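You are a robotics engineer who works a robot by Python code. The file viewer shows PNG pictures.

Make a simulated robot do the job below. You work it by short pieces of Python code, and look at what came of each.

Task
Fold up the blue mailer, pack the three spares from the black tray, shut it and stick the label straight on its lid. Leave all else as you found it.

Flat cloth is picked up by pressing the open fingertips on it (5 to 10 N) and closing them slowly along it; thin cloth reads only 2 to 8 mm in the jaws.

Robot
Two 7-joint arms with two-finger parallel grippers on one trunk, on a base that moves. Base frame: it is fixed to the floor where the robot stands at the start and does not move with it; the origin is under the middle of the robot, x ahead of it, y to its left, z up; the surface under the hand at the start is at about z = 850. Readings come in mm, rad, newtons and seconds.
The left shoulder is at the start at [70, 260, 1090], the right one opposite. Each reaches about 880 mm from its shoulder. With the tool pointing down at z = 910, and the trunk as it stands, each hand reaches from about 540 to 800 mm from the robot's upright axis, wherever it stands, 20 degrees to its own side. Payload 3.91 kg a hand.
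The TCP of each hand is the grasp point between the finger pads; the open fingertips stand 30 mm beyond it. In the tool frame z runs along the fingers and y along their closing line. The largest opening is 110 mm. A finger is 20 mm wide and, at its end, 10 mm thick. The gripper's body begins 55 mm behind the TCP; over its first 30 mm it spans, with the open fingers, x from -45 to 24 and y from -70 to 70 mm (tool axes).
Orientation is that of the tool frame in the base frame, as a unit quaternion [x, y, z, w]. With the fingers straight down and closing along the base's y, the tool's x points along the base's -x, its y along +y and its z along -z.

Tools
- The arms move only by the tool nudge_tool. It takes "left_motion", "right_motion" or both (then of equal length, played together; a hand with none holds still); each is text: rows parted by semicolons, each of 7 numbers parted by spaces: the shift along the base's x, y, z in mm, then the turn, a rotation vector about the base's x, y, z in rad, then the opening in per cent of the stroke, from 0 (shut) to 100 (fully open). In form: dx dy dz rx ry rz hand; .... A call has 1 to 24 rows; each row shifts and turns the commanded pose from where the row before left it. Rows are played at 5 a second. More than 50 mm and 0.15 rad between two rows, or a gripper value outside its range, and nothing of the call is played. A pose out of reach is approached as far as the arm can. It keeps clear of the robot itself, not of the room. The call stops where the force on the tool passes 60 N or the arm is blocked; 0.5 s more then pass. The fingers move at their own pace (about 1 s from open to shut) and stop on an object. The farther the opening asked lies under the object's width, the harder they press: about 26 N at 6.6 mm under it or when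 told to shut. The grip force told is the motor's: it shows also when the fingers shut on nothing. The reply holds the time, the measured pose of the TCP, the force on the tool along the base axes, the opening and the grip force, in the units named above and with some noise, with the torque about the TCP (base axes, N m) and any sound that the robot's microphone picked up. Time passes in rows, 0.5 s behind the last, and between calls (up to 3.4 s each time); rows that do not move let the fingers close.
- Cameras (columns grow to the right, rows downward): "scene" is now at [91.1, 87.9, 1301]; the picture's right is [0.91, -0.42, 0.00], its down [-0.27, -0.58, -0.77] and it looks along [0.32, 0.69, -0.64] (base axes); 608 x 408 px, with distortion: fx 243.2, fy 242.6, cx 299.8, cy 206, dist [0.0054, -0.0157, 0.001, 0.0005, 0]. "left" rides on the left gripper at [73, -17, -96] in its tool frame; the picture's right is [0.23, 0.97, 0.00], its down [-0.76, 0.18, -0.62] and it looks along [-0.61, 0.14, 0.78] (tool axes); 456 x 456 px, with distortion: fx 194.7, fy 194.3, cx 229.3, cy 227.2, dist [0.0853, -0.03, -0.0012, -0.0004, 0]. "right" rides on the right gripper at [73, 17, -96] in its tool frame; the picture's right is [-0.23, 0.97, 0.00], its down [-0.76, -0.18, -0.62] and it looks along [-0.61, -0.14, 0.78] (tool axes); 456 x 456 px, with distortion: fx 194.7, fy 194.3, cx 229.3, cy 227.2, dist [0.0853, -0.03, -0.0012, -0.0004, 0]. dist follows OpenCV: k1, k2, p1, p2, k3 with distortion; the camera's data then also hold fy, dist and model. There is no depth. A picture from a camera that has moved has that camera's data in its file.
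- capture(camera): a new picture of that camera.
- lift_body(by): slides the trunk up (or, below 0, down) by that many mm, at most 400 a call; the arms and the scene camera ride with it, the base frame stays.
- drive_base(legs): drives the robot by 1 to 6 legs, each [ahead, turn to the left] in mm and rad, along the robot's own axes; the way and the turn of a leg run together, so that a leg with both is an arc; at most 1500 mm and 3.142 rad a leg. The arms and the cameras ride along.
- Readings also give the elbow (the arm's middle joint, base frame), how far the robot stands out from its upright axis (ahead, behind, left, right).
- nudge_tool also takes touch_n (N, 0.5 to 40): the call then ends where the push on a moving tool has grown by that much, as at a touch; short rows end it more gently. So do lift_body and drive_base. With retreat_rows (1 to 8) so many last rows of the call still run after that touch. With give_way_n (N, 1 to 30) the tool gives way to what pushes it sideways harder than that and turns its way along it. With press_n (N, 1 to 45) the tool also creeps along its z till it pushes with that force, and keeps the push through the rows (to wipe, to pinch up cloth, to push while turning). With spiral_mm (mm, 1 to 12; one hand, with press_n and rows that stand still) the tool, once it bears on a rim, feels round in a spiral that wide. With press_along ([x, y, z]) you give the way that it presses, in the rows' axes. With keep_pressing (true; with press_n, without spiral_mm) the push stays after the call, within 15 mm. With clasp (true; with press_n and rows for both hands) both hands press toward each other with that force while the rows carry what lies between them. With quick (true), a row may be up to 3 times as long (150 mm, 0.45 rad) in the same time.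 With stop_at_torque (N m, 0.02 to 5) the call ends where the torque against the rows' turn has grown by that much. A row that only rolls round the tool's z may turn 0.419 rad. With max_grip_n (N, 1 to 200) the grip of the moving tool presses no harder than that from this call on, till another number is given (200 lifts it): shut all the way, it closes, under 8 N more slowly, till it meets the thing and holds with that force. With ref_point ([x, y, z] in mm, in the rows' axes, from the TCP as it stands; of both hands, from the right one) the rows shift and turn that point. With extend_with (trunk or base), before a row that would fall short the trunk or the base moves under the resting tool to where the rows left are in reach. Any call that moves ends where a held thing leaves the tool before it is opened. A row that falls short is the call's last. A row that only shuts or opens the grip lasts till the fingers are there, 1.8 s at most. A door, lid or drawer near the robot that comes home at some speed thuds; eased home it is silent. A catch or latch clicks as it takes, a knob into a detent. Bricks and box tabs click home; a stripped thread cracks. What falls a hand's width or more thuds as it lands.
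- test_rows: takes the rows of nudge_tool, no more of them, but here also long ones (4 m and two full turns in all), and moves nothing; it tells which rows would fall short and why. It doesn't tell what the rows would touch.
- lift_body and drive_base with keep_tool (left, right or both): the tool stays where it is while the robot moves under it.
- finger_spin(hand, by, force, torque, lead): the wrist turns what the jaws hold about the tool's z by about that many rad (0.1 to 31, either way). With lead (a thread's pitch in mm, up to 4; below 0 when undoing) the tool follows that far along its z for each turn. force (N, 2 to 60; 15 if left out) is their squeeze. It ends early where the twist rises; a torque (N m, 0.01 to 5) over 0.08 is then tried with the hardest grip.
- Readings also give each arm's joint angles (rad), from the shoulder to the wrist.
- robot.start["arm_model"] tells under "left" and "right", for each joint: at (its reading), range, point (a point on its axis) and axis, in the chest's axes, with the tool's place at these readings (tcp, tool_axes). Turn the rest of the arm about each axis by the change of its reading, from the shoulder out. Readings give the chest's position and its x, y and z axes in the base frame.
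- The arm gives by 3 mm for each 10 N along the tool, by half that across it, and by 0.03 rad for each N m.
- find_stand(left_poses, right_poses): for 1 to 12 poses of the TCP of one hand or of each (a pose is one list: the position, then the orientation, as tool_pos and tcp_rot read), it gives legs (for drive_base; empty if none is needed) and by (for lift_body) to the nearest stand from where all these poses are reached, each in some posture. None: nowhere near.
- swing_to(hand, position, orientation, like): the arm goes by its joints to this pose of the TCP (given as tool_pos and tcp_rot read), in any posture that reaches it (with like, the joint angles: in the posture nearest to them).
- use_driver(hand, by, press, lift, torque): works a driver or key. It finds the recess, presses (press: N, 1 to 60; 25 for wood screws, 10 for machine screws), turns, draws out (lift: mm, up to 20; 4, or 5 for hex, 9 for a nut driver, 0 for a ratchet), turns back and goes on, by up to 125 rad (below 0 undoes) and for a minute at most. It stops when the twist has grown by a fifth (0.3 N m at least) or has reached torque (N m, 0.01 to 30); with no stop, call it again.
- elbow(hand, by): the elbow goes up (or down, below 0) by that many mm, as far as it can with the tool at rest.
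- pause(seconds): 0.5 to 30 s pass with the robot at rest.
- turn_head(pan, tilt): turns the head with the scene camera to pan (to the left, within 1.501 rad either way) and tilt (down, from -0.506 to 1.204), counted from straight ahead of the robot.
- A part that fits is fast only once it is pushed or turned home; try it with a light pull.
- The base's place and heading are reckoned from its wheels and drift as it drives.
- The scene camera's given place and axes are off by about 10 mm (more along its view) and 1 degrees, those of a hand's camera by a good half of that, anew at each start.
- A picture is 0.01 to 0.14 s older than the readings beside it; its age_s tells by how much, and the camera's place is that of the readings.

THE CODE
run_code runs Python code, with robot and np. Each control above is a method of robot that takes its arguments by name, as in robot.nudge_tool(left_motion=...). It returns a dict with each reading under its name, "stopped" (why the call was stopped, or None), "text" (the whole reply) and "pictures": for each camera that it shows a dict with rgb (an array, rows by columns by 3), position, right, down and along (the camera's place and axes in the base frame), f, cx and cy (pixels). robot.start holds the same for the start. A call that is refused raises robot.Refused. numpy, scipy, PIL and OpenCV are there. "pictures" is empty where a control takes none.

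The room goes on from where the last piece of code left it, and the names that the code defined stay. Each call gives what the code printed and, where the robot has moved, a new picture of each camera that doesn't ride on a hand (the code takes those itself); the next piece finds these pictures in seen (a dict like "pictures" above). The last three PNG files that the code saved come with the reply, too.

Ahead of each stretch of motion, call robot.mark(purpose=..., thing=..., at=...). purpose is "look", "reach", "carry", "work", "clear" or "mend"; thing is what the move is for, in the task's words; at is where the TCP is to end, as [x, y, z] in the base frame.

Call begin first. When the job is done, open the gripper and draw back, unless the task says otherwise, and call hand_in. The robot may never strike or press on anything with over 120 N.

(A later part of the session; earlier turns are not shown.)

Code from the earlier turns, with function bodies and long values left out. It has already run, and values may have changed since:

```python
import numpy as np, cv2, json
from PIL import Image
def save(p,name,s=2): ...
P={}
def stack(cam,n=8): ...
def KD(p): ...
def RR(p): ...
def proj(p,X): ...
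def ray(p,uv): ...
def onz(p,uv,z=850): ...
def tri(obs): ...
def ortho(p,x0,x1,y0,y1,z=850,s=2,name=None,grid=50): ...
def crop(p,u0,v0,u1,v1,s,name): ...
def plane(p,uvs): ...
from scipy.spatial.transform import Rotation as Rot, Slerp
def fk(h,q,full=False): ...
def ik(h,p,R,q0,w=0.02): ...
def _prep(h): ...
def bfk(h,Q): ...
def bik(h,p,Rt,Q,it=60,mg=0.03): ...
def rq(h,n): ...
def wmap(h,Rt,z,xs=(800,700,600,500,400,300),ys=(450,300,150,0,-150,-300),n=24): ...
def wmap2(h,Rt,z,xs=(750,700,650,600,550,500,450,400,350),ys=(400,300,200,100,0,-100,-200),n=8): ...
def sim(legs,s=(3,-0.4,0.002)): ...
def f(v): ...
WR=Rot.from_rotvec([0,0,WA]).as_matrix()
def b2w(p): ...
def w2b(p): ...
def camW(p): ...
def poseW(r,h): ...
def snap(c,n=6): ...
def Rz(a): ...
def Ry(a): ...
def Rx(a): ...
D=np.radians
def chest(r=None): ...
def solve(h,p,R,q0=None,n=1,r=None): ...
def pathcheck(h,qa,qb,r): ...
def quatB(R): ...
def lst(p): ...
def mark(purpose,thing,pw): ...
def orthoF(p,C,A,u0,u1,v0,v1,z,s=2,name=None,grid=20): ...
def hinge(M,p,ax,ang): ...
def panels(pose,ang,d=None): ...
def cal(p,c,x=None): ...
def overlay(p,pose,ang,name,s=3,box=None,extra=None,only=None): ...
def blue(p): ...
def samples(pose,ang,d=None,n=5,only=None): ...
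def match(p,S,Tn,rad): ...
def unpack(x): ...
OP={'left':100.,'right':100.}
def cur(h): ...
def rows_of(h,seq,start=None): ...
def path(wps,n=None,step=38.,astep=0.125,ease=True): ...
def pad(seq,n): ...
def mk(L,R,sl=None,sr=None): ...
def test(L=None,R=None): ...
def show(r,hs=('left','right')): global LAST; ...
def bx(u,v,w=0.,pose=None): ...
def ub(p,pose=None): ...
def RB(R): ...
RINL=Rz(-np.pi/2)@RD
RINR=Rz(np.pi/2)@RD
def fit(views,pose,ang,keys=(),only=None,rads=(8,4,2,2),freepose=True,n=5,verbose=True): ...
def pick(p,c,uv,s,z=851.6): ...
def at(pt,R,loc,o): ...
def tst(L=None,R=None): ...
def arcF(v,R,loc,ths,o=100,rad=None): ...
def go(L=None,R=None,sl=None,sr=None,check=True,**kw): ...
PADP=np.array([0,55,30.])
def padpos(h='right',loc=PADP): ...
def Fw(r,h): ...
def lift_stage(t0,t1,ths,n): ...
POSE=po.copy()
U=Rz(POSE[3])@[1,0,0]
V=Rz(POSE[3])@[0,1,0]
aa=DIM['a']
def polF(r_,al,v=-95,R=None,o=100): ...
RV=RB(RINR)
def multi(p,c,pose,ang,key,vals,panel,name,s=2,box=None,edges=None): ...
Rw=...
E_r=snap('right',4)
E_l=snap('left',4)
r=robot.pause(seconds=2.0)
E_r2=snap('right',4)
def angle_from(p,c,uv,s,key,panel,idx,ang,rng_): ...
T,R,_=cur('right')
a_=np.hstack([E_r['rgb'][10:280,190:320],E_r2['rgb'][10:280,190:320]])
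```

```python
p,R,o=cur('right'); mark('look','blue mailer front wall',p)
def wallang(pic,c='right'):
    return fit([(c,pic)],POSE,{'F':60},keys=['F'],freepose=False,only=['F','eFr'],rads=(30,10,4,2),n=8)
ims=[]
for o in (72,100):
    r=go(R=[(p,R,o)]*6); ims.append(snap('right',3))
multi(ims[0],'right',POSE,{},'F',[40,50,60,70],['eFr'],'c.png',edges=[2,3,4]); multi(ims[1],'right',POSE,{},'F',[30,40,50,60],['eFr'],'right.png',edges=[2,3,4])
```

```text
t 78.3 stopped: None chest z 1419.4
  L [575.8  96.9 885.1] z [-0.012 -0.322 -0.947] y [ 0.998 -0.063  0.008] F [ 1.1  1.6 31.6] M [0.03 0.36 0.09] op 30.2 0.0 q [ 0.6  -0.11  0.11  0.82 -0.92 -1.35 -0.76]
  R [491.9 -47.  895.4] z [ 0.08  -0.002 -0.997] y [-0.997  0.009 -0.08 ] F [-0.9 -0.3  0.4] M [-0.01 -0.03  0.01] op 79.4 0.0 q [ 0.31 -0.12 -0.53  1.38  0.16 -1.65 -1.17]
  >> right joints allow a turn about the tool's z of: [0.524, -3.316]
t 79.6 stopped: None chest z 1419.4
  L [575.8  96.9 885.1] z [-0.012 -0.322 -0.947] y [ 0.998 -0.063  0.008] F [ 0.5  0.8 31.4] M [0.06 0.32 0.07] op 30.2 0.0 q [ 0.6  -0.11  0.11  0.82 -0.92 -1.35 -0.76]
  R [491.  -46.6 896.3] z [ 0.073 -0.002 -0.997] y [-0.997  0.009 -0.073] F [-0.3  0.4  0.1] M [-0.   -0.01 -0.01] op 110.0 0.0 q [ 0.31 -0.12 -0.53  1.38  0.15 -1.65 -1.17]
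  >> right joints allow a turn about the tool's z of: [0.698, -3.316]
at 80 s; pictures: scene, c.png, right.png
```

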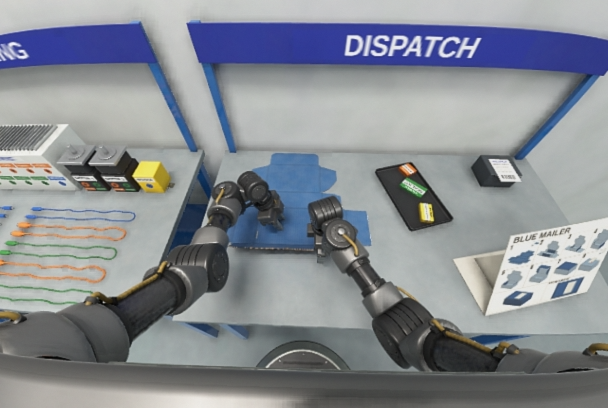

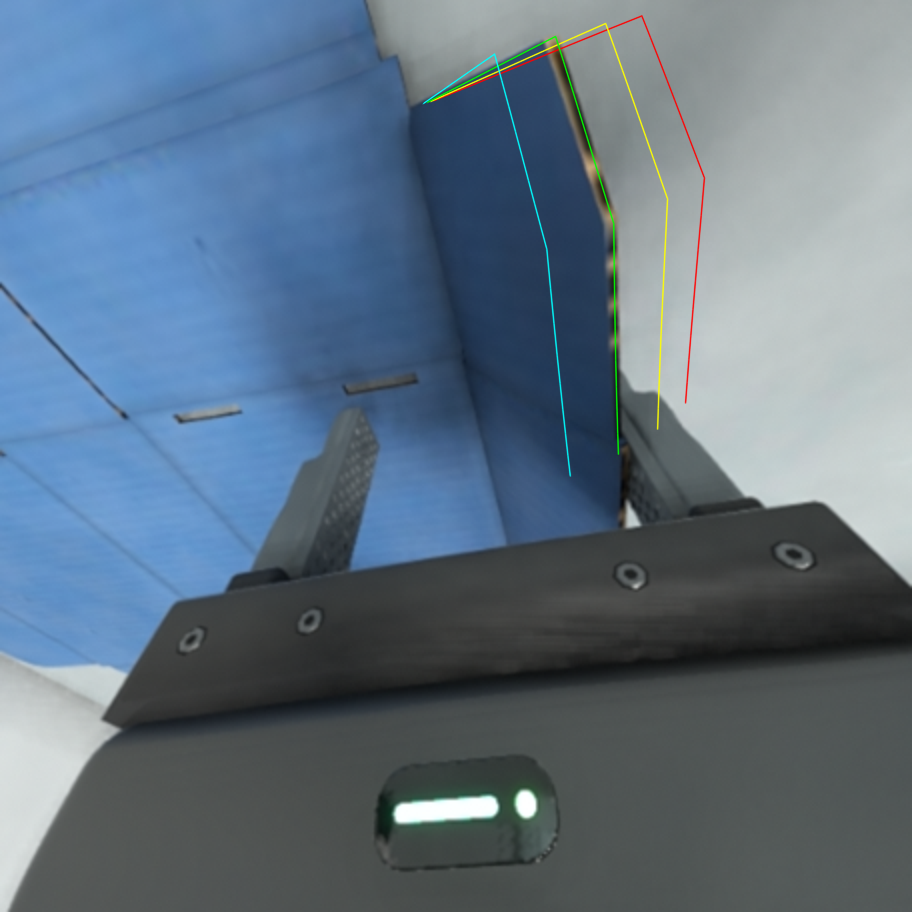

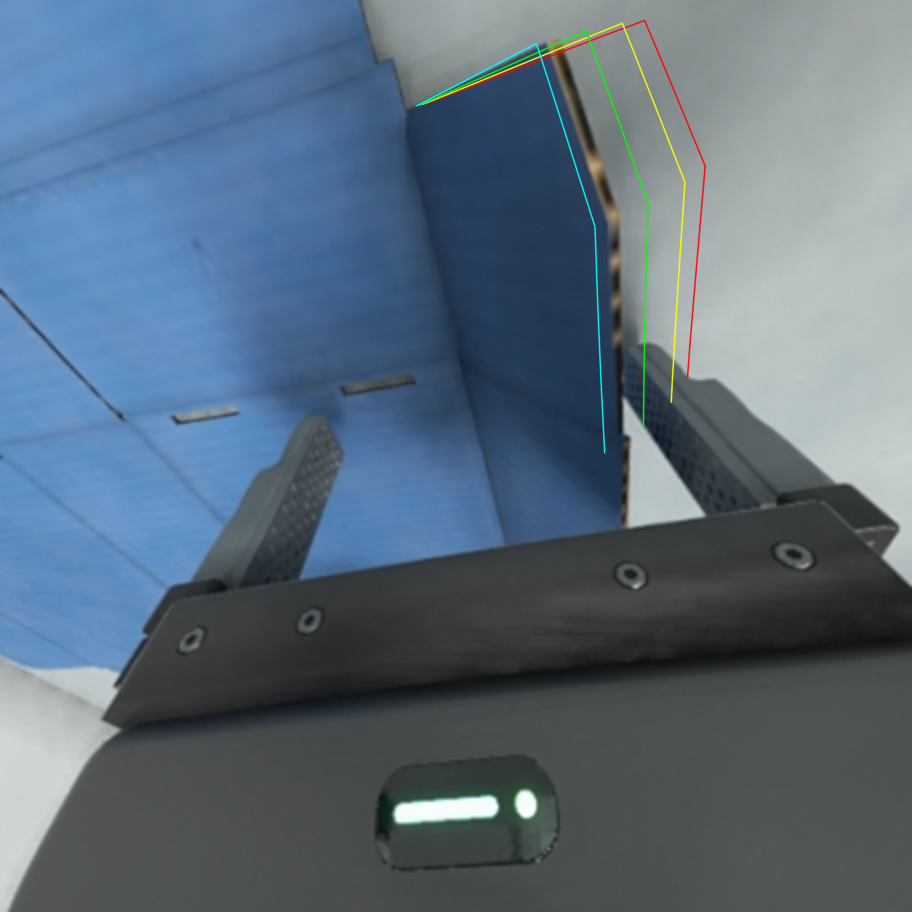

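```python
p,R,o=cur('left')
mark('work','blue mailer front wall',at(bx(-16,-106,18),RV,PADP,100)[0])
Lw=path([(p,R,o),(p+[0,0,7]+8*U+4*V,R,o),(p+40*U+26*V+[0,0,6],R,o),(p+46*U+30*V+[0,0,0.8],R,o)],n=5)
r=go(L=Lw)
r=go(L=[cur('left')]*2,press_n=18,press_along=[0,0,-1],keep_pressing=True)
R5=RB(Ry(D(-5))@RINR)
arc=[at(bx(-120,-106,22),R5,PADP,100),at(bx(-103,-106,40),R5,PADP,100),at(bx(-88,-106,54),R5,PADP,100)]+[polF(62,al,-106,R5) for al in(95,108,120,132,143,152,158,162,163,163,163,163)]
r=go(R=arc); q=padpos(); F=-Fw(r,'right'); print(q,'M',(F[0]*q[2]-F[2]*(q[0]+aa))/1000)
E_r=snap('right',3); E_l=snap('left',3)
multi(E_r,'right',POSE,{},'F',[155,165],['F','eFr'],'right.png'); multi(E_l,'left',POSE,{},'F',[155,165],['F','eFl'],'left.png')
```

```text
t 81.1 stopped: None chest z 1420.6
  L [617.2 122.5 884.8] z [-0.022 -0.33  -0.944] y [ 0.997 -0.071  0.001] F [-8.5 -5.5 24. ] M [0.15 0.28 0.03] op 31.4 0.5 q [ 0.78 -0.05  0.07  0.48 -0.74 -1.2  -0.95]
  R [489.9 -48.  896.7] z [ 0.072 -0.001 -0.997] y [-0.997  0.009 -0.072] F [-0.5 -0.2 -0.6] M [-0.    0.02 -0.03] op 110.0 0.1 q [ 0.31 -0.12 -0.53  1.38  0.15 -1.65 -1.17]
  >> left joints allow a turn about the tool's z of: [2.094, -5.585]
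t 82.1 stopped: None chest z 1419.5
  L [618.4 122.6 884.7] z [-0.02  -0.329 -0.944] y [ 0.998 -0.069  0.003] F [-3.  -3.6 18.2] M [-0.11  0.25  0.03] op 31.3 0.8 q [ 0.78 -0.05  0.07  0.5  -0.76 -1.21 -0.94]
  R [491.3 -48.5 898.1] z [ 0.071 -0.003 -0.997] y [-0.997  0.008 -0.071] F [-0.2 -1.1 -0.4] M [-0.03  0.02 -0.01] op 110.0 0.1 q [ 0.31 -0.12 -0.53  1.38  0.15 -1.66 -1.17]
  >> left joints allow a turn about the tool's z of: [2.269, -5.585]
t 85.1 stopped: None chest z 1419.1
  L [618.3 122.8 884.7] z [-0.017 -0.327 -0.945] y [ 0.998 -0.068  0.005] F [ 1.1 -4.  18. ] M [-0.09  0.34  0.04] op 31.3 0.6 q [ 0.79 -0.05  0.07  0.47 -0.74 -1.19 -0.96]
  R [603.8 -47.1 911.7] z [ 0.043 -0.006 -0.999] y [-0.999  0.005 -0.043] F [-7.9 -3.3 21. ] M [-0.22  1.41  0.06] op 110.0 0.1 q [ 0.65 -0.24 -0.33  0.83  0.07 -1.48 -1.23]
  >> right joints allow a turn about the tool's z of: [0.0, -4.189]
[ -21.306 -105.229   27.837] M 1.3837137547828682
at 85 s; pictures: scene, right.png, left.png
```

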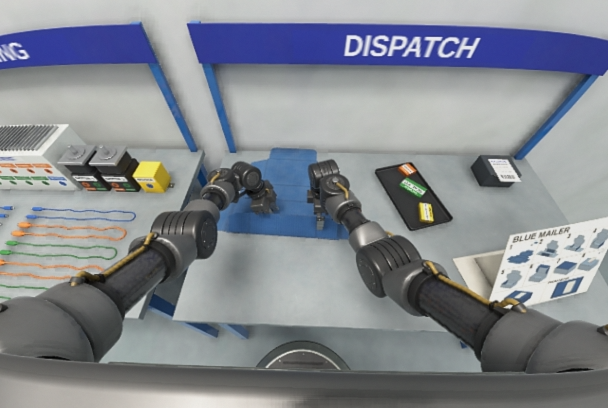

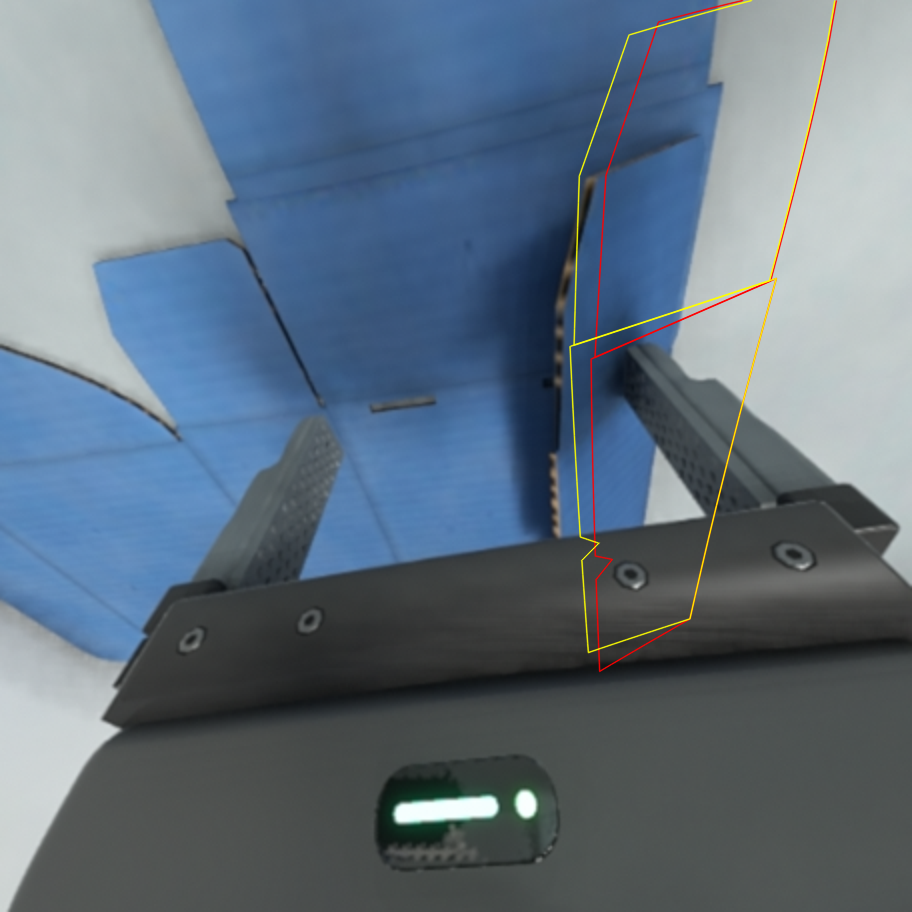

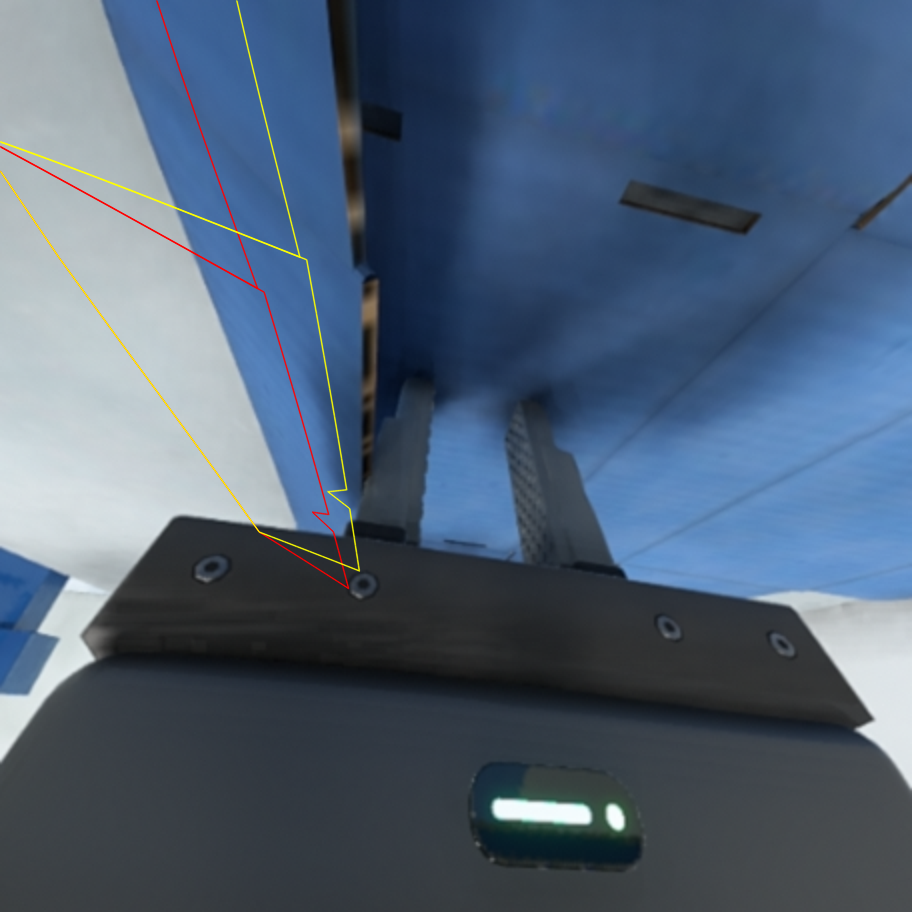

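```python
E_s=snap('scene',4)
pts=pick(E_r,'right',[[227,200],[722,85]],2); print(pts)
dv=pts[0]-pts[1]; yaw=np.arctan2(dv[1],dv[0]); c=(pts[0]+pts[1])/2+Rz(yaw)@[0,198,0]
nonF=[k for k in panels(POSE,{}) if k not in('F','eFl','eFr')]
po,an=fit([('left',E_l),('right',E_r),('scene',E_s)],np.r_[c[:2],851.5,yaw],{'F':140},only=nonF,n=8)
POSE=po; U=Rz(POSE[3])@[1,0,0]; V=Rz(POSE[3])@[0,1,0]
print(angle_from(E_r,'right',[590,178],2,'F','eFr',3,{},np.arange(100,180,.5)), padpos(), padpos('left',[0,-25,30]))
multi(E_r,'right',POSE,{},'F',[130,140,150],['F','eFr','Or'],'right.png'); multi(E_l,'left',POSE,{},'F',[130,140,150],['F','eFl','base'],'left.png')
```

```text
[[ 672.184 -123.292  851.6  ]
 [ 521.16  -114.995  851.6  ]]
fit [9, 41, 35] rms 0.52 [604.9  78.3 851.5] yaw -2.62 {}
(np.float64(140.0), np.float64(2.4)) [ -48.928 -127.661   27.837] [-13.71   35.734   4.712]
at 85 s; pictures: right.png, left.png
```

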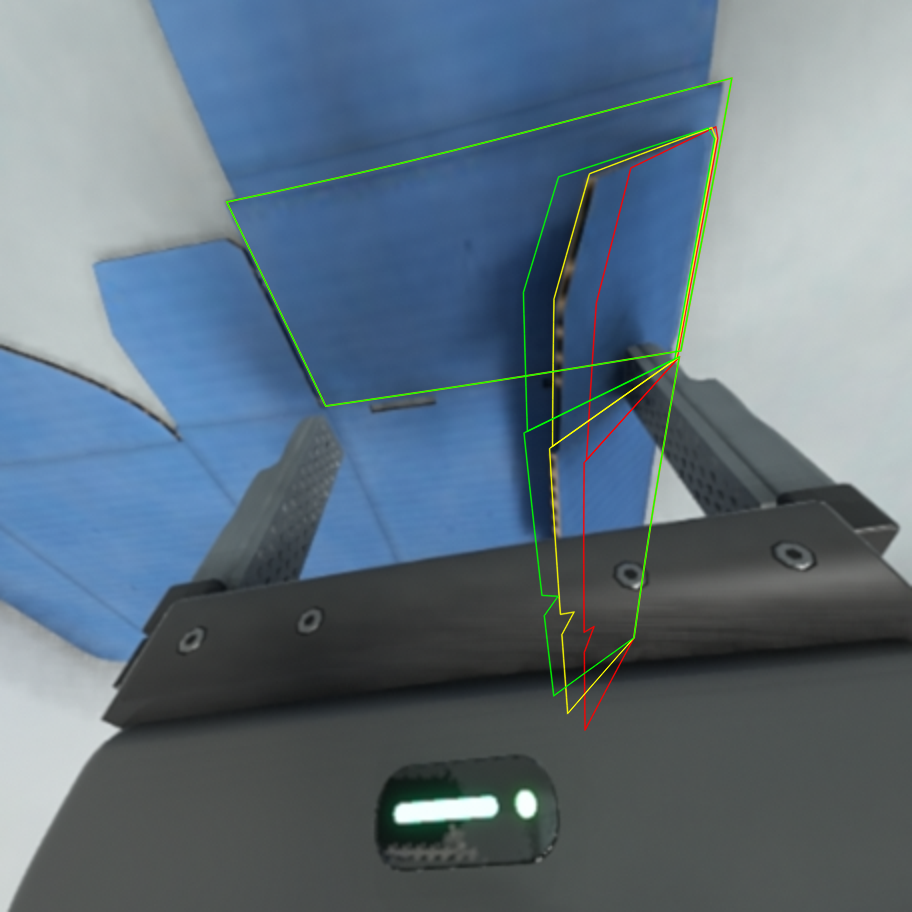

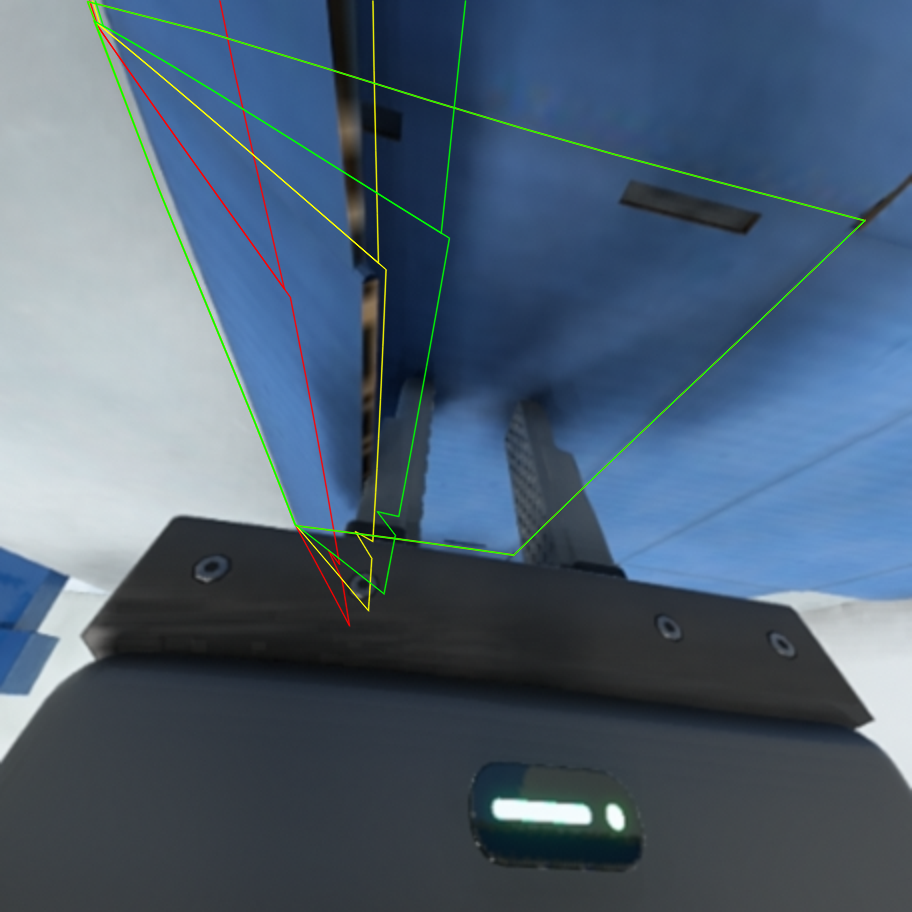

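```python
def meas(h): 
    p,R=poseW(LAST,h); return (p,R,OP[h])
def cur(h):
    p,R=poseW(LAST,h); F=np.array(LAST[h+'_contact_force'])@WR; M=np.array(LAST[h+'_moment'])@WR
    if np.linalg.norm(F)<1.5: return (p,R,OP[h])
    return (p-R@(np.array([.15,.15,.3])*(R.T@F)),Rot.from_rotvec(-0.03*M).as_matrix()@R,OP[h])
def padpos(h='right',loc=PADP):
    T,R,_=meas(h); return ub(T+R@np.array(loc,float))
R5=RB(Ry(D(-4))@RINR)
p,R,o=cur('left'); pm=meas('left')[0]
Lw=[(pm+[0,0,1]+2*U,R,o),(pm+[0,0,8]+12*U,R,o),(pm+[0,0,22]+22*U+6*V,R,o),(pm+[0,0,36]+28*U+14*V,R,o),(pm+[0,0,42]+30*U+18*V,R,o)]
Rw=[at(bx(u_,-126,w_),R5,PADP,100) for u_,w_ in((-47,24),(-46,23),(-44,20),(-42,17),(-41,14),(-40.5,12),(-40,10.5),(-40,10.5),(-40,10.5),(-40,10.5))]
mark('work','blue mailer front wall',Rw[-1][0])
r=go(Lw,Rw); q=padpos(); F=-Fw(r,'right'); print(q,'M',(F[0]*q[2]-F[2]*(q[0]+aa))/1000)
E_r=snap('right',3); E_l=snap('left',3)
multi(E_r,'right',POSE,{},'F',[145,155,165],['F','eFr','Or'],'right.png'); multi(E_l,'left',POSE,{},'F',[145,155,165],['F','eFl','base'],'left.png')
```

```text
t 87.6 stopped: None chest z 1419.0
  L [644.6 143.3 924. ] z [-0.012 -0.319 -0.948] y [ 0.998 -0.064  0.009] F [ 0.3 -0.4  0.3] M [-0.01  0.    0.02] op 31.0 0.1 q [ 0.88 -0.03  0.11  0.42 -0.76 -1.25 -0.96]
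  R [606.4 -48.  907.9] z [-0.    -0.017 -1.   ] y [-0.999  0.041 -0.   ] F [-17.1  -6.8  33.7] M [-0.39  2.44  0.19] op 110.1 0.2 q [ 0.71 -0.27 -0.29  0.69  0.14 -1.46 -1.28]
  >> left joints allow a turn about the tool's z of: [2.094, -5.585]
  >> right joints allow a turn about the tool's z of: [0.0, -2.793]
[ -47.754 -126.943   26.383] M 1.421597689919899
at 88 s; pictures: scene, right.png, left.png
```

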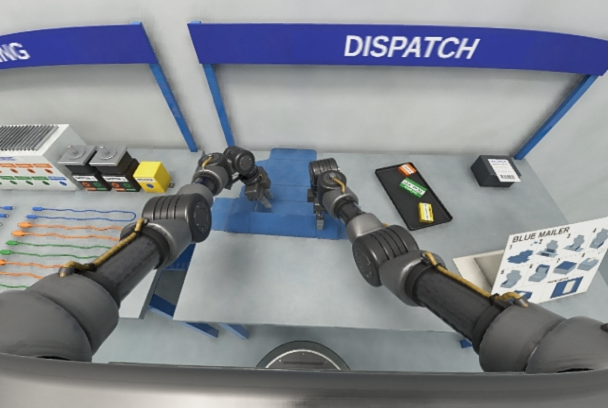

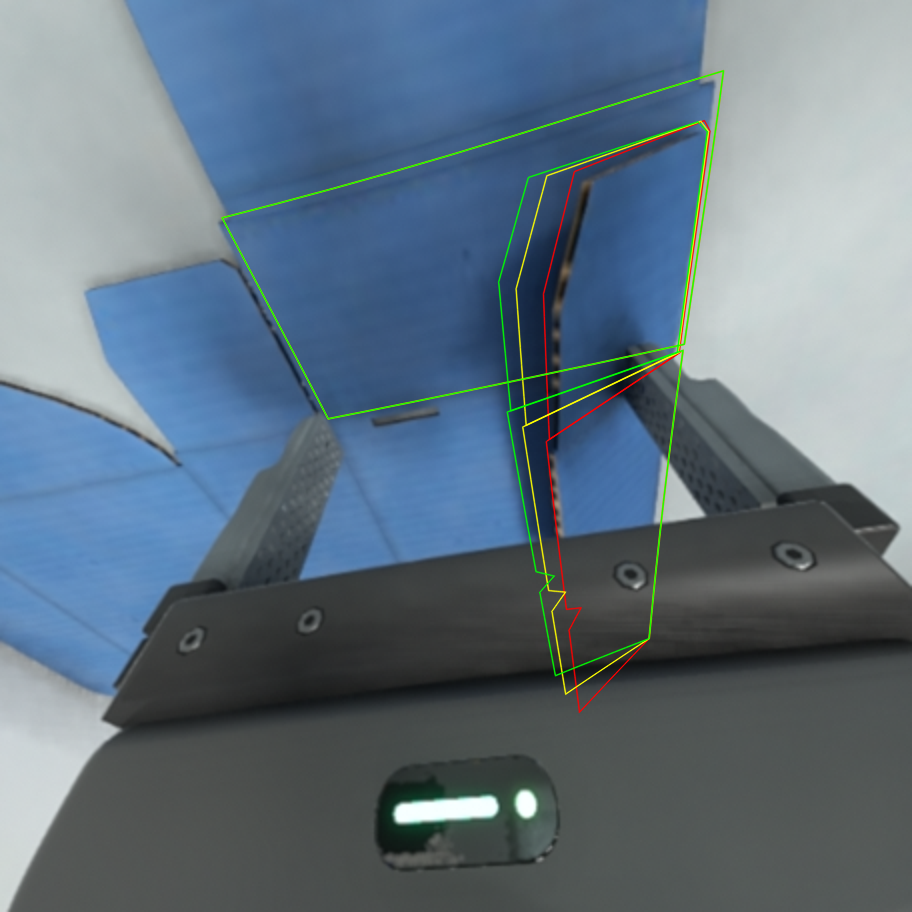

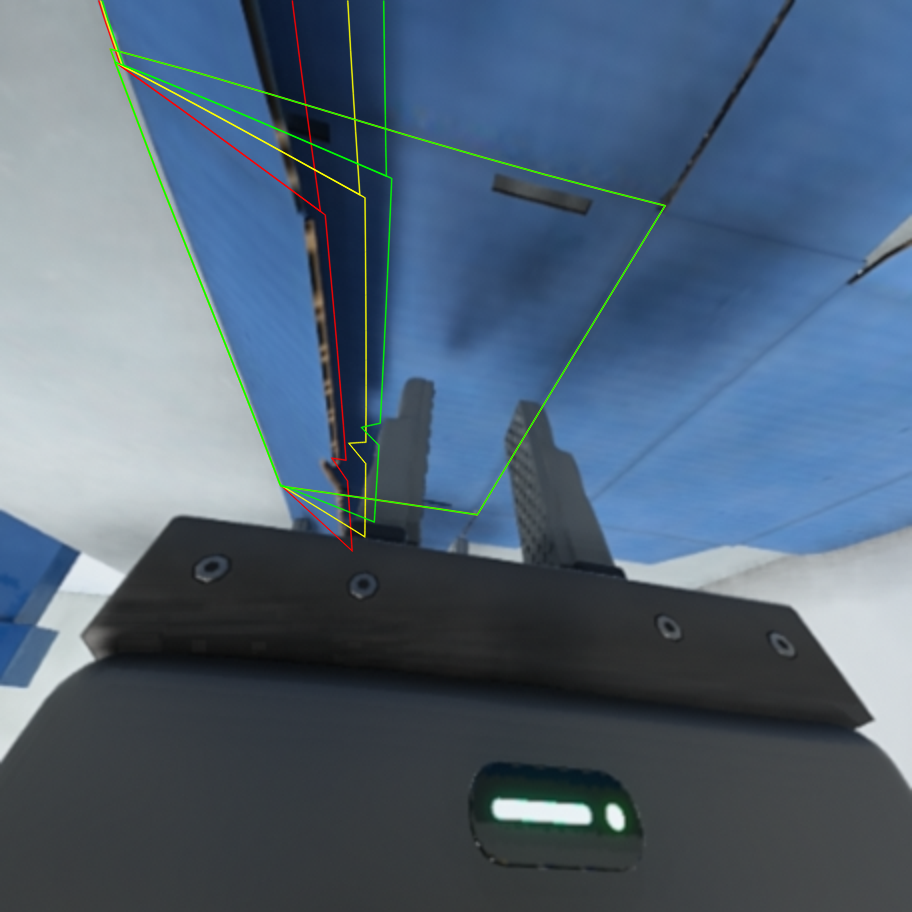

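```python
POSE[0]+=1.0
Rw=[at(bx(u_,v_,w_),R5,PADP,100) for u_,v_,w_ in((-47,-126,22),(-52,-125,31),(-61,-122,40),(-74,-117,44),(-90,-112,42),(-106,-108,36),(-118,-106,28),(-122,-106,24))]
mark('reach','blue mailer front wall',Rw[-1][0])
r=go(R=Rw)
E_r=snap('right',3); E_l=snap('left',3); E_s=snap('scene',3)
po,an=fit([('left',E_l),('right',E_r),('scene',E_s)],POSE,{'F':80},only=nonF,n=8,rads=(5,3,2)); POSE=po
multi(E_r,'right',POSE,{},'F',[60,70,80,90],['eFr'],'right.png',edges=[2,3,4]); multi(E_l,'left',POSE,{},'F',[60,70,80,90],['F','eFl'],'left.png')
```

```text
t 90.7 stopped: None chest z 1419.6
  L [647.6 142.9 920.5] z [-0.018 -0.321 -0.947] y [ 0.998 -0.065  0.003] F [ 0.6 -0.5  0.2] M [-0.02  0.01 -0.01] op 31.0 0.0 q [ 0.88 -0.03  0.11  0.42 -0.76 -1.25 -0.96]
  R [536.1 -26.1 904.7] z [ 0.068 -0.007 -0.998] y [-0.997  0.048 -0.068] F [-0.3  0.7  0.2] M [-0.01  0.    0.03] op 110.0 0.1 q [ 0.44 -0.19 -0.45  1.19 -0.1  -1.61 -0.94]
  >> right joints allow a turn about the tool's z of: [0.0, -4.538]
fit [26, 10, 83] rms 0.73 [604.4  81.5 851.5] yaw -3.08 {}
at 91 s; pictures: scene, right.png, left.png
```

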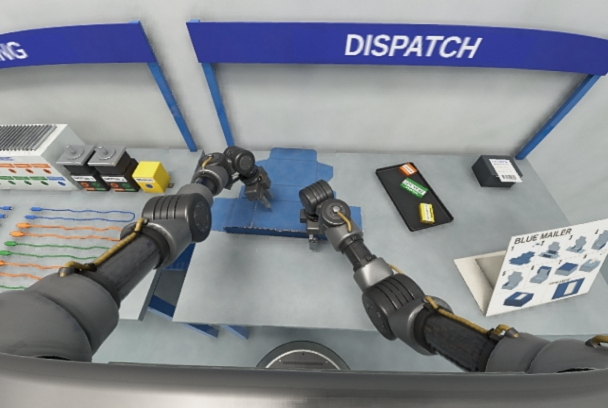

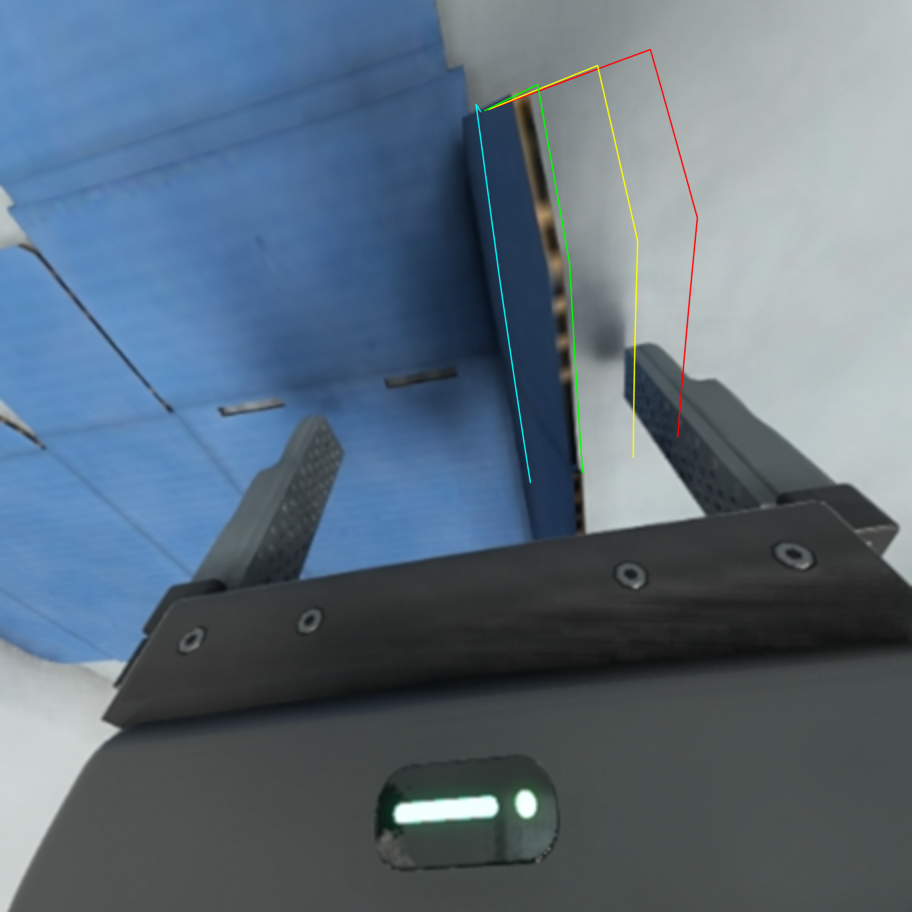

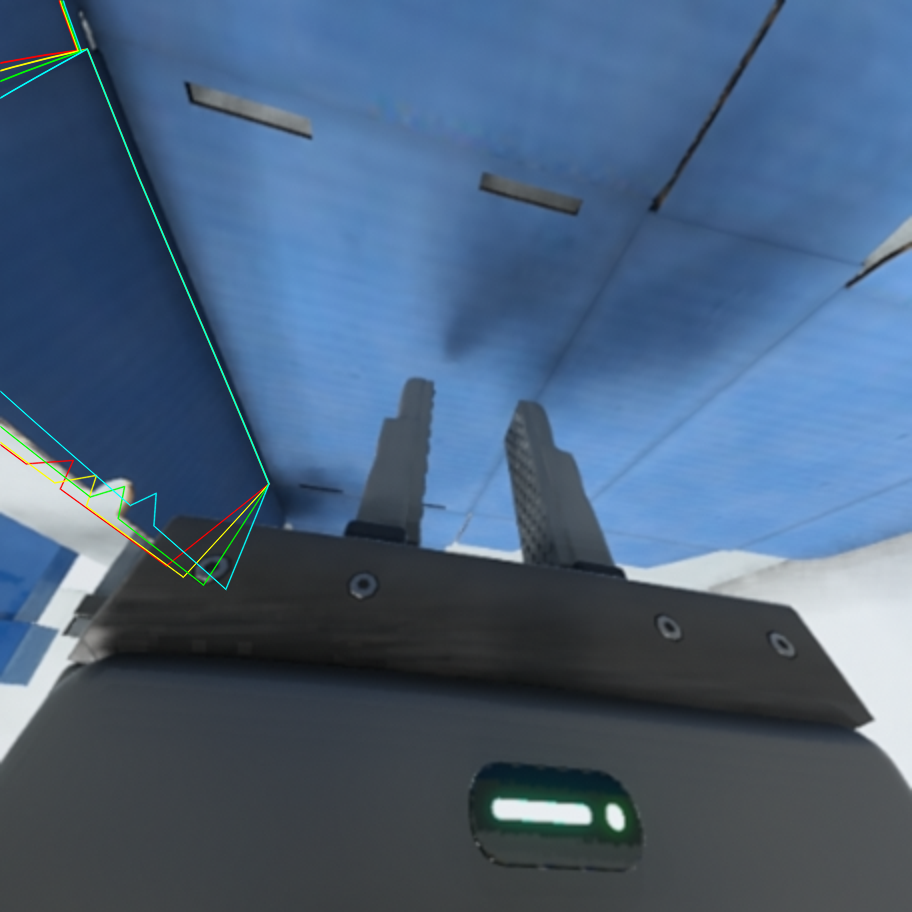

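```python
ANG={'F':82.}
def gboxes(h,o):
    g=o*1.1/2; s=-1 if h=='left' else 1
    B=[]
    for k in(1,-1):
        B.append(('tip',np.array([0,k*(g+5),15.]),np.array([10,5,15.]),np.eye(3)))
        B.append(('fing',np.array([0,k*(g+7.5),-24.]),np.array([12,7.5,24.]),np.eye(3)))
        B.append(('car',np.array([0,k*(g+9),-52.]),np.array([14,9,6.]),np.eye(3)))
    B.append(('rail',np.array([-10.5,0,-70.]),np.array([34.5,68,15.]),np.eye(3)))
    B.append(('body',np.array([-10,0,-103.]),np.array([38,66,18.]),np.eye(3)))
    B.append(('wrist',np.array([0,0,-170.]),np.array([40,40,55.]),np.eye(3)))
    Rc=np.array([[-s*0.23,0.97,0],[-0.76,-s*0.18,-0.62],[-0.61,-s*0.14,0.78]]).T
    B.append(('cam',np.array([73,s*17,-96.])-Rc[:,2]*11,np.array([21,21,13.]),Rc))
    return B
SG=np.array([[a,b,c] for a in(-1,1) for b in(-1,1) for c in(-1,1)],float)
EG=[(i,j) for i in range(8) for j in range(i+1,8) if np.abs(SG[i]-SG[j]).sum()==2]
def gsegs(h,T,R,o,col=(0,255,0)):
    out=[]
    for n,c,e,Rb in gboxes(h,o):
        X=T+(c+(SG*e)@Rb.T)@R.T; out+=[(X[i],X[j],col) for i,j in EG]
    return out
st=robot.start
overlay(cal(P['scene'],'scene'),None,None,'c.png',8,(325,90,425,200),extra=gsegs('left',np.array(st['left_tool_pos']),Rot.from_quat(st['left_tcp_rot']).as_matrix(),100))
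overlay(cal(P['scene2'],'scene'),None,None,'c2.png',8,(170,100,285,215),extra=gsegs('right',np.array(st['right_tool_pos']),Rot.from_quat(st['right_tcp_rot']).as_matrix(),100))
```

```text
at 91 s; pictures: c.png, c2.png
```

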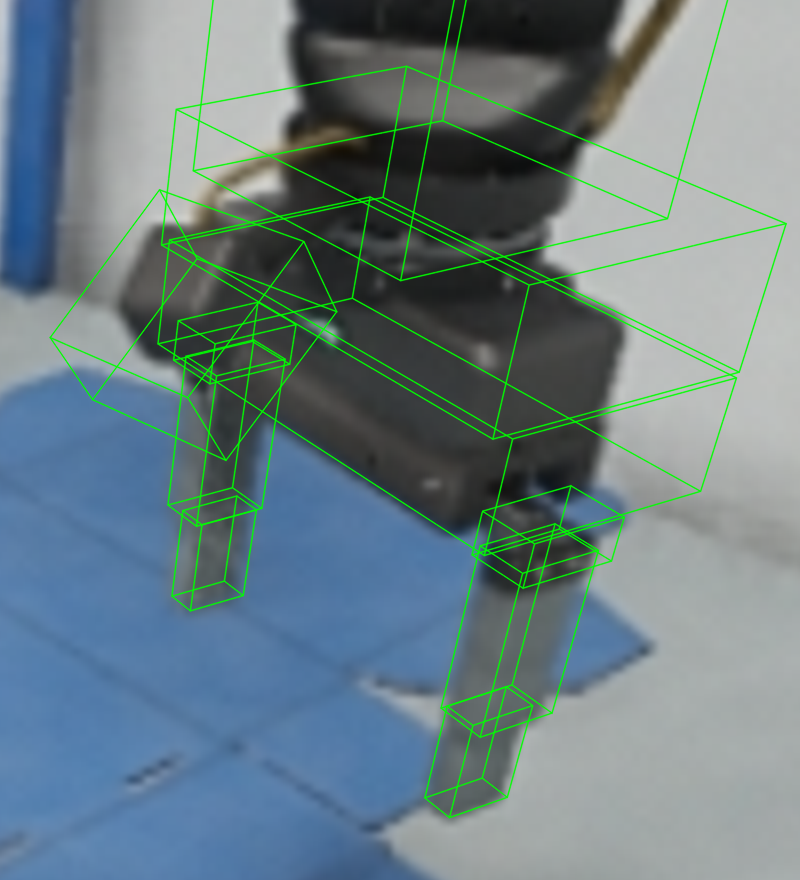

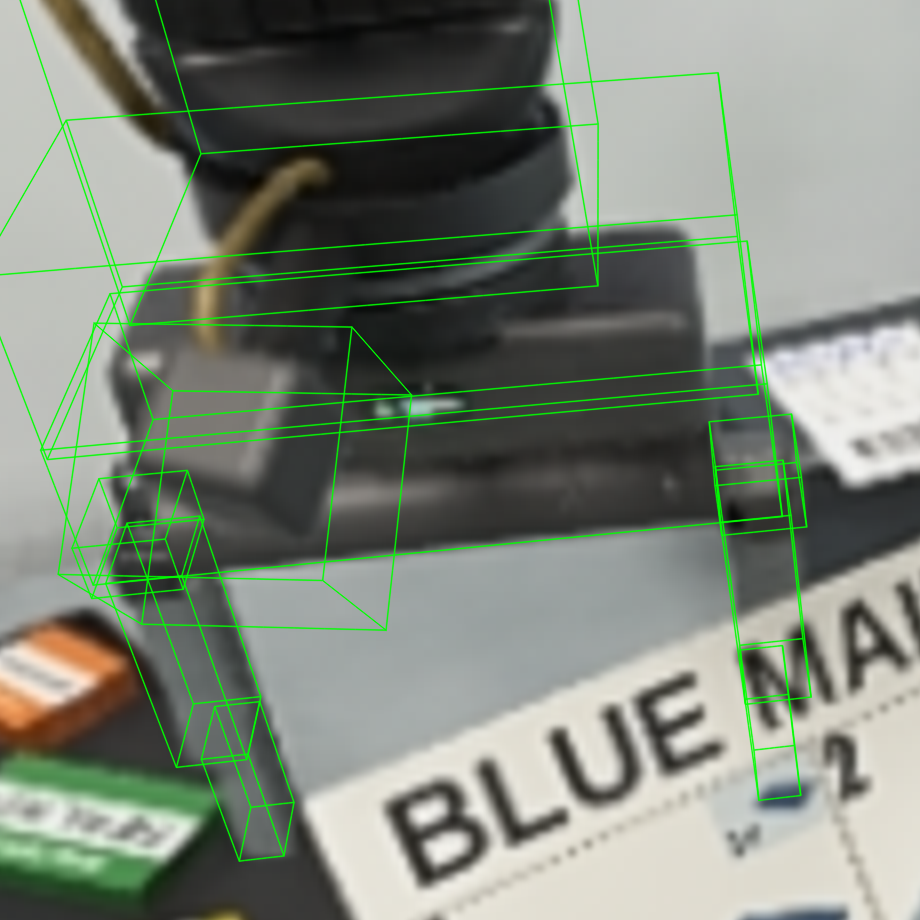

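```python
def gboxes(h,o):
    g=o*1.1/2; s=-1 if h=='left' else 1
    B=[]
    for k,nm in((1,'+'),(-1,'-')):
        B.append(('tip'+nm,np.array([0,k*(g+5),15.]),np.array([10,5,15.]),np.eye(3)))
        B.append(('fing'+nm,np.array([0,k*(g+7),-24.]),np.array([12,7,24.]),np.eye(3)))
        B.append(('car',np.array([0,k*(g+7.5),-53.]),np.array([13,7.5,7.]),np.eye(3)))
    B.append(('body',np.array([-10.5,0,-75.]),np.array([34.5,60,20.]),np.eye(3)))
    B.append(('wrist',np.array([0,0,-165.]),np.array([36,38,70.]),np.eye(3)))
    Rc=np.array([[-s*0.23,0.97,0],[-0.76,-s*0.18,-0.62],[-0.61,-s*0.14,0.78]]).T
    B.append(('cam',np.array([73,s*17,-96.])-Rc[:,2]*12,np.array([15,15,13.]),Rc))
    B.append(('brk',np.array([48,s*8,-105.]),np.array([26,10,6.]),np.eye(3)))
    return B
_FP={}
def flatpts():
    if not _FP:
        for n,(M,X,fr) in panels(np.zeros(4),{}).items():
            P2=X[:,:2]; pts=[]
            for i in range(len(P2)):
                a,b=P2[i],P2[(i+1)%len(P2)]; pts.append(np.linspace(a,b,max(2,int(np.linalg.norm(b-a)/2.5))))
            gx,gy=np.meshgrid(np.arange(P2[:,0].min(),P2[:,0].max(),5),np.arange(P2[:,1].min(),P2[:,1].max(),5)); g=np.c_[gx.ravel(),gy.ravel()]
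            c=P2.astype(np.float32); g=g[[cv2.pointPolygonTest(c,(float(a),float(b)),False)>0 for a,b in g]]
            q=np.concatenate(pts+[g]); _FP[n]=np.c_[q,np.zeros(len(q)),np.ones(len(q))]
    return _FP
def boxpts(pose,ang,tilt=None):
    out={}
    for n,(M,X,fr) in panels(pose,ang).items():
        Y=flatpts()[n]@M.T[:,:3]
        if tilt is not None: Y=(Y-tilt[0])@tilt[1].T+tilt[0]
        out[n]=Y
    return out
def clear(h,ps,BP,lim=12):
    T,R,o=ps; res=[]; zmin=(1e9,'')
    for n,c,e,Rb in gboxes(h,o):
        z=(T+(c+(SG*e)@Rb.T)@R.T)[:,2].min()-850; zmin=min(zmin,(z,n))
        for pn,Y in BP.items():
            q=np.abs(((Y-T)@R-c)@Rb)-e; d=(np.linalg.norm(np.maximum(q,0),axis=1)+np.minimum(q.max(1),0)).min()-1.5
            if d<lim: res.append((round(float(d),1),n,pn))
    return 'table %.0f(%s) '%zmin+' '.join('%s/%s:%.0f'%(n,pn,d) for d,n,pn in sorted(res)[:7])
def ikrep(h,seq,q0=None,dz=0,every=1):
    q=np.array(LAST[h+'_joint angles']) if q0 is None else q0
    f=dict(LAST); f['chest position']=np.array(LAST['chest position'])+[0,0,dz]
    for i,(p,R,o) in enumerate(seq):
        Q,ep,er,ps=solve(h,p,R,q,r=f); q=Q[0]
        if i%every==0 or i==len(seq)-1 or ep[0]>1: print('  ',i,p.round(0),'q',q.round(2),'err %.1f %.3f'%(ep[0],er[0]),'elbow',ps[0,3].round(0))
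    return q
PT=np.array([420,15,851.5,D(10)])
def RBp(R,pose): return Rz(pose[3])@R
def lidL(al,r_,v,lean,pose=PT,yaw=0):
    R=RBp(Rz(D(yaw))@Rx(D(-lean))@RINL,pose); return at(bx(aa+r_*np.cos(D(al)),v,r_*np.sin(D(al)),pose),R,(0,0,30),0)
for dz in(0,-50):
    print('dz',dz)
    seq=[lidL(al,r_,v,ln) for al,r_,v,ln in((16,168,215,55),(16,168,150,58),(35,168,148,58),(60,165,145,58),(90,160,145,58),(115,125,135,58),(135,110,135,58))]
    ikrep('left',seq,dz=dz)
    def RFw(ang_,pose=PT,v=-95,rr=42,o=0):
        R=RBp(Ry(D(ang_-90))@RINR,pose); return (bx(-aa-rr*np.cos(D(ang_)),v,rr*np.sin(D(ang_)),pose),R,o)
    ikrep('right',[RFw(82),RFw(45),(bx(-10,-70,31,PT),RBp(Rx(D(15))@RINR,PT),20),(bx(0,-235,31,PT),RBp(RINR,PT),20)],dz=dz)
for (al,r_,v,ln),th,dl,L_ in(((35,168,148,58),22,15,12),((60,165,145,58),47,15,12),((90,160,145,58),80,15,12),((115,125,135,58),112,8,6),((135,110,135,58),135,6,5)):
    BP=boxpts(PT,{'F':82,'B':th,'dl':dl,'L':L_}); print(th,clear('left',lidL(al,r_,v,ln),BP)); print('    R',clear('right',(bx(-10,-70,36,PT),RBp(Rx(D(15))@RINR,PT),20),BP,25))
```

```text
dz 0
   0 [613. 292. 915.] q [ 0.84  0.27  1.1   0.1  -0.62 -1.37 -1.61] err 0.0 0.000 elbow [ 343.  387. 1190.]
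   1 [624. 229. 914.] q [ 0.84  0.18  1.1   0.1  -0.62 -1.31 -1.58] err 0.0 0.000 elbow [ 350.  355. 1184.]
   2 [601. 223. 964.] q [ 0.81  0.23  0.68  0.23 -1.44 -1.   -0.69] err 0.0 0.000 elbow [ 348.  367. 1185.]
   3 [ 547.  211. 1010.] q [ 0.86 -0.05  1.66  0.57 -1.44 -1.98 -0.92] err 53.9 0.048 elbow [ 355.  273. 1170.]
   4 [ 466.  196. 1027.] q [ 0.79  0.07  1.66  0.31 -1.44 -1.98 -0.91] err 110.8 0.200 elbow [ 333.  318. 1154.]
   5 [416. 177. 981.] q [ 0.71 -0.37  1.76  1.21 -0.98 -1.98 -1.67] err 113.4 0.022 elbow [ 302.  152. 1141.]
   6 [391. 173. 945.] q [ 0.66 -0.37  1.86  1.2  -1.11 -1.98 -1.67] err 98.9 0.024 elbow [ 286.  151. 1128.]
   0 [355. -93. 893.] q [-0.06  0.07 -0.54  1.89 -0.2  -1.68 -1.  ] err 0.0 0.000 elbow [  75. -270. 1040.]
   1 [332. -97. 881.] q [ 0.33  0.37 -1.87  1.83  1.44 -0.99 -1.28] err 0.0 0.000 elbow [ 179. -369. 1073.]
   2 [422. -56. 882.] q [ 0.07 -0.29 -0.08  1.58 -0.17 -1.7  -1.46] err 0.0 0.000 elbow [ 124. -149. 1060.]
   3 [ 461. -216.  882.] q [ 0.14 -0.04 -0.03  1.6  -0.21 -1.75 -1.5 ] err 0.0 0.000 elbow [ 153. -244. 1050.]
dz -50
   0 [613. 292. 915.] q [ 0.87  0.33  0.94  0.06 -1.13 -1.28 -1.08] err 0.0 0.000 elbow [ 348.  408. 1160.]
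   1 [624. 229. 914.] q [ 0.86  0.23  0.89  0.11 -1.15 -1.2  -1.02] err 0.0 0.000 elbow [ 357.  371. 1149.]
   2 [601. 223. 964.] q [ 1.06  0.35  0.07  0.06 -1.44 -0.46 -0.66] err 64.0 0.159 elbow [ 393.  394. 1224.]
   3 [ 547.  211. 1010.] q [ 1.18  0.23 -1.62  0.06 -1.44  1.18 -0.22] err 69.0 0.145 elbow [ 415.  318. 1225.]
   4 [ 466.  196. 1027.] q [ 1.12  0.19 -1.99  0.06 -1.44  1.59 -0.27] err 125.8 0.265 elbow [ 402.  306. 1194.]
   5 [416. 177. 981.] q [ 0.97  0.2  -1.72  0.06 -1.44  1.38 -0.4 ] err 136.7 0.289 elbow [ 377.  306. 1153.]
   6 [391. 173. 945.] q [ 0.87  0.22 -1.5   0.06 -1.44  1.2  -0.5 ] err 132.1 0.278 elbow [ 357.  312. 1128.]
   0 [355. -93. 893.] q [-0.05  0.02 -0.5   2.03 -0.2  -1.84 -1.05] err 0.0 0.000 elbow [  76. -252.  990.]
   1 [332. -97. 881.] q [ 1.09  0.16 -2.47  2.09 -0.21 -1.67  0.97] err 0.0 0.000 elbow [ 393. -302. 1175.]
   2 [422. -56. 882.] q [ 1.06  0.32 -1.64  1.64 -1.12 -0.37  1.  ] err 0.0 0.000 elbow [ 391. -349. 1188.]
   3 [ 461. -216.  882.] q [ 1.15  0.53 -1.71  1.64 -1.24 -0.38  0.9 ] err 0.0 0.000 elbow [ 382. -423. 1227.]
22 table 83(cam) tip+/dl:-5 tip-/dl:-0 fing+/dl:1 fing-/dl:6
    R table 6(tip+) tip+/base:3 tip-/base:3 body/F:18 body/eFr:20
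47 table 129(cam) fing+/dl:-5 tip+/dl:-4 tip-/dl:2 fing-/dl:3
    R table 6(tip+) tip+/base:3 tip-/base:3 body/F:18 body/eFr:20
80 table 146(cam) fing-/dl:-7 tip-/dl:-6 tip+/dl:-2 fing+/dl:4
    R table 6(tip+) tip+/base:3 tip-/base:3 body/F:18 body/eFr:20
112 table 100(cam) tip-/dl:-6 fing-/dl:-3 tip+/dl:-1 fing+/dl:8
    R table 6(tip+) wrist/L:-37 wrist/dr:-37 wrist/T:-27 body/L:-21 body/dr:-9 tip+/base:3 tip-/base:3
135 table 64(cam) tip-/dl:-4 tip+/dl:0 fing-/dl:3
    R table 6(tip+) body/L:-21 body/dr:-10 fing-/L:-8 cam/dr:-5 car/L:-4 car/L:3 wrist/dr:3
at 91 s; pictures: none, as the robot has not moved
```

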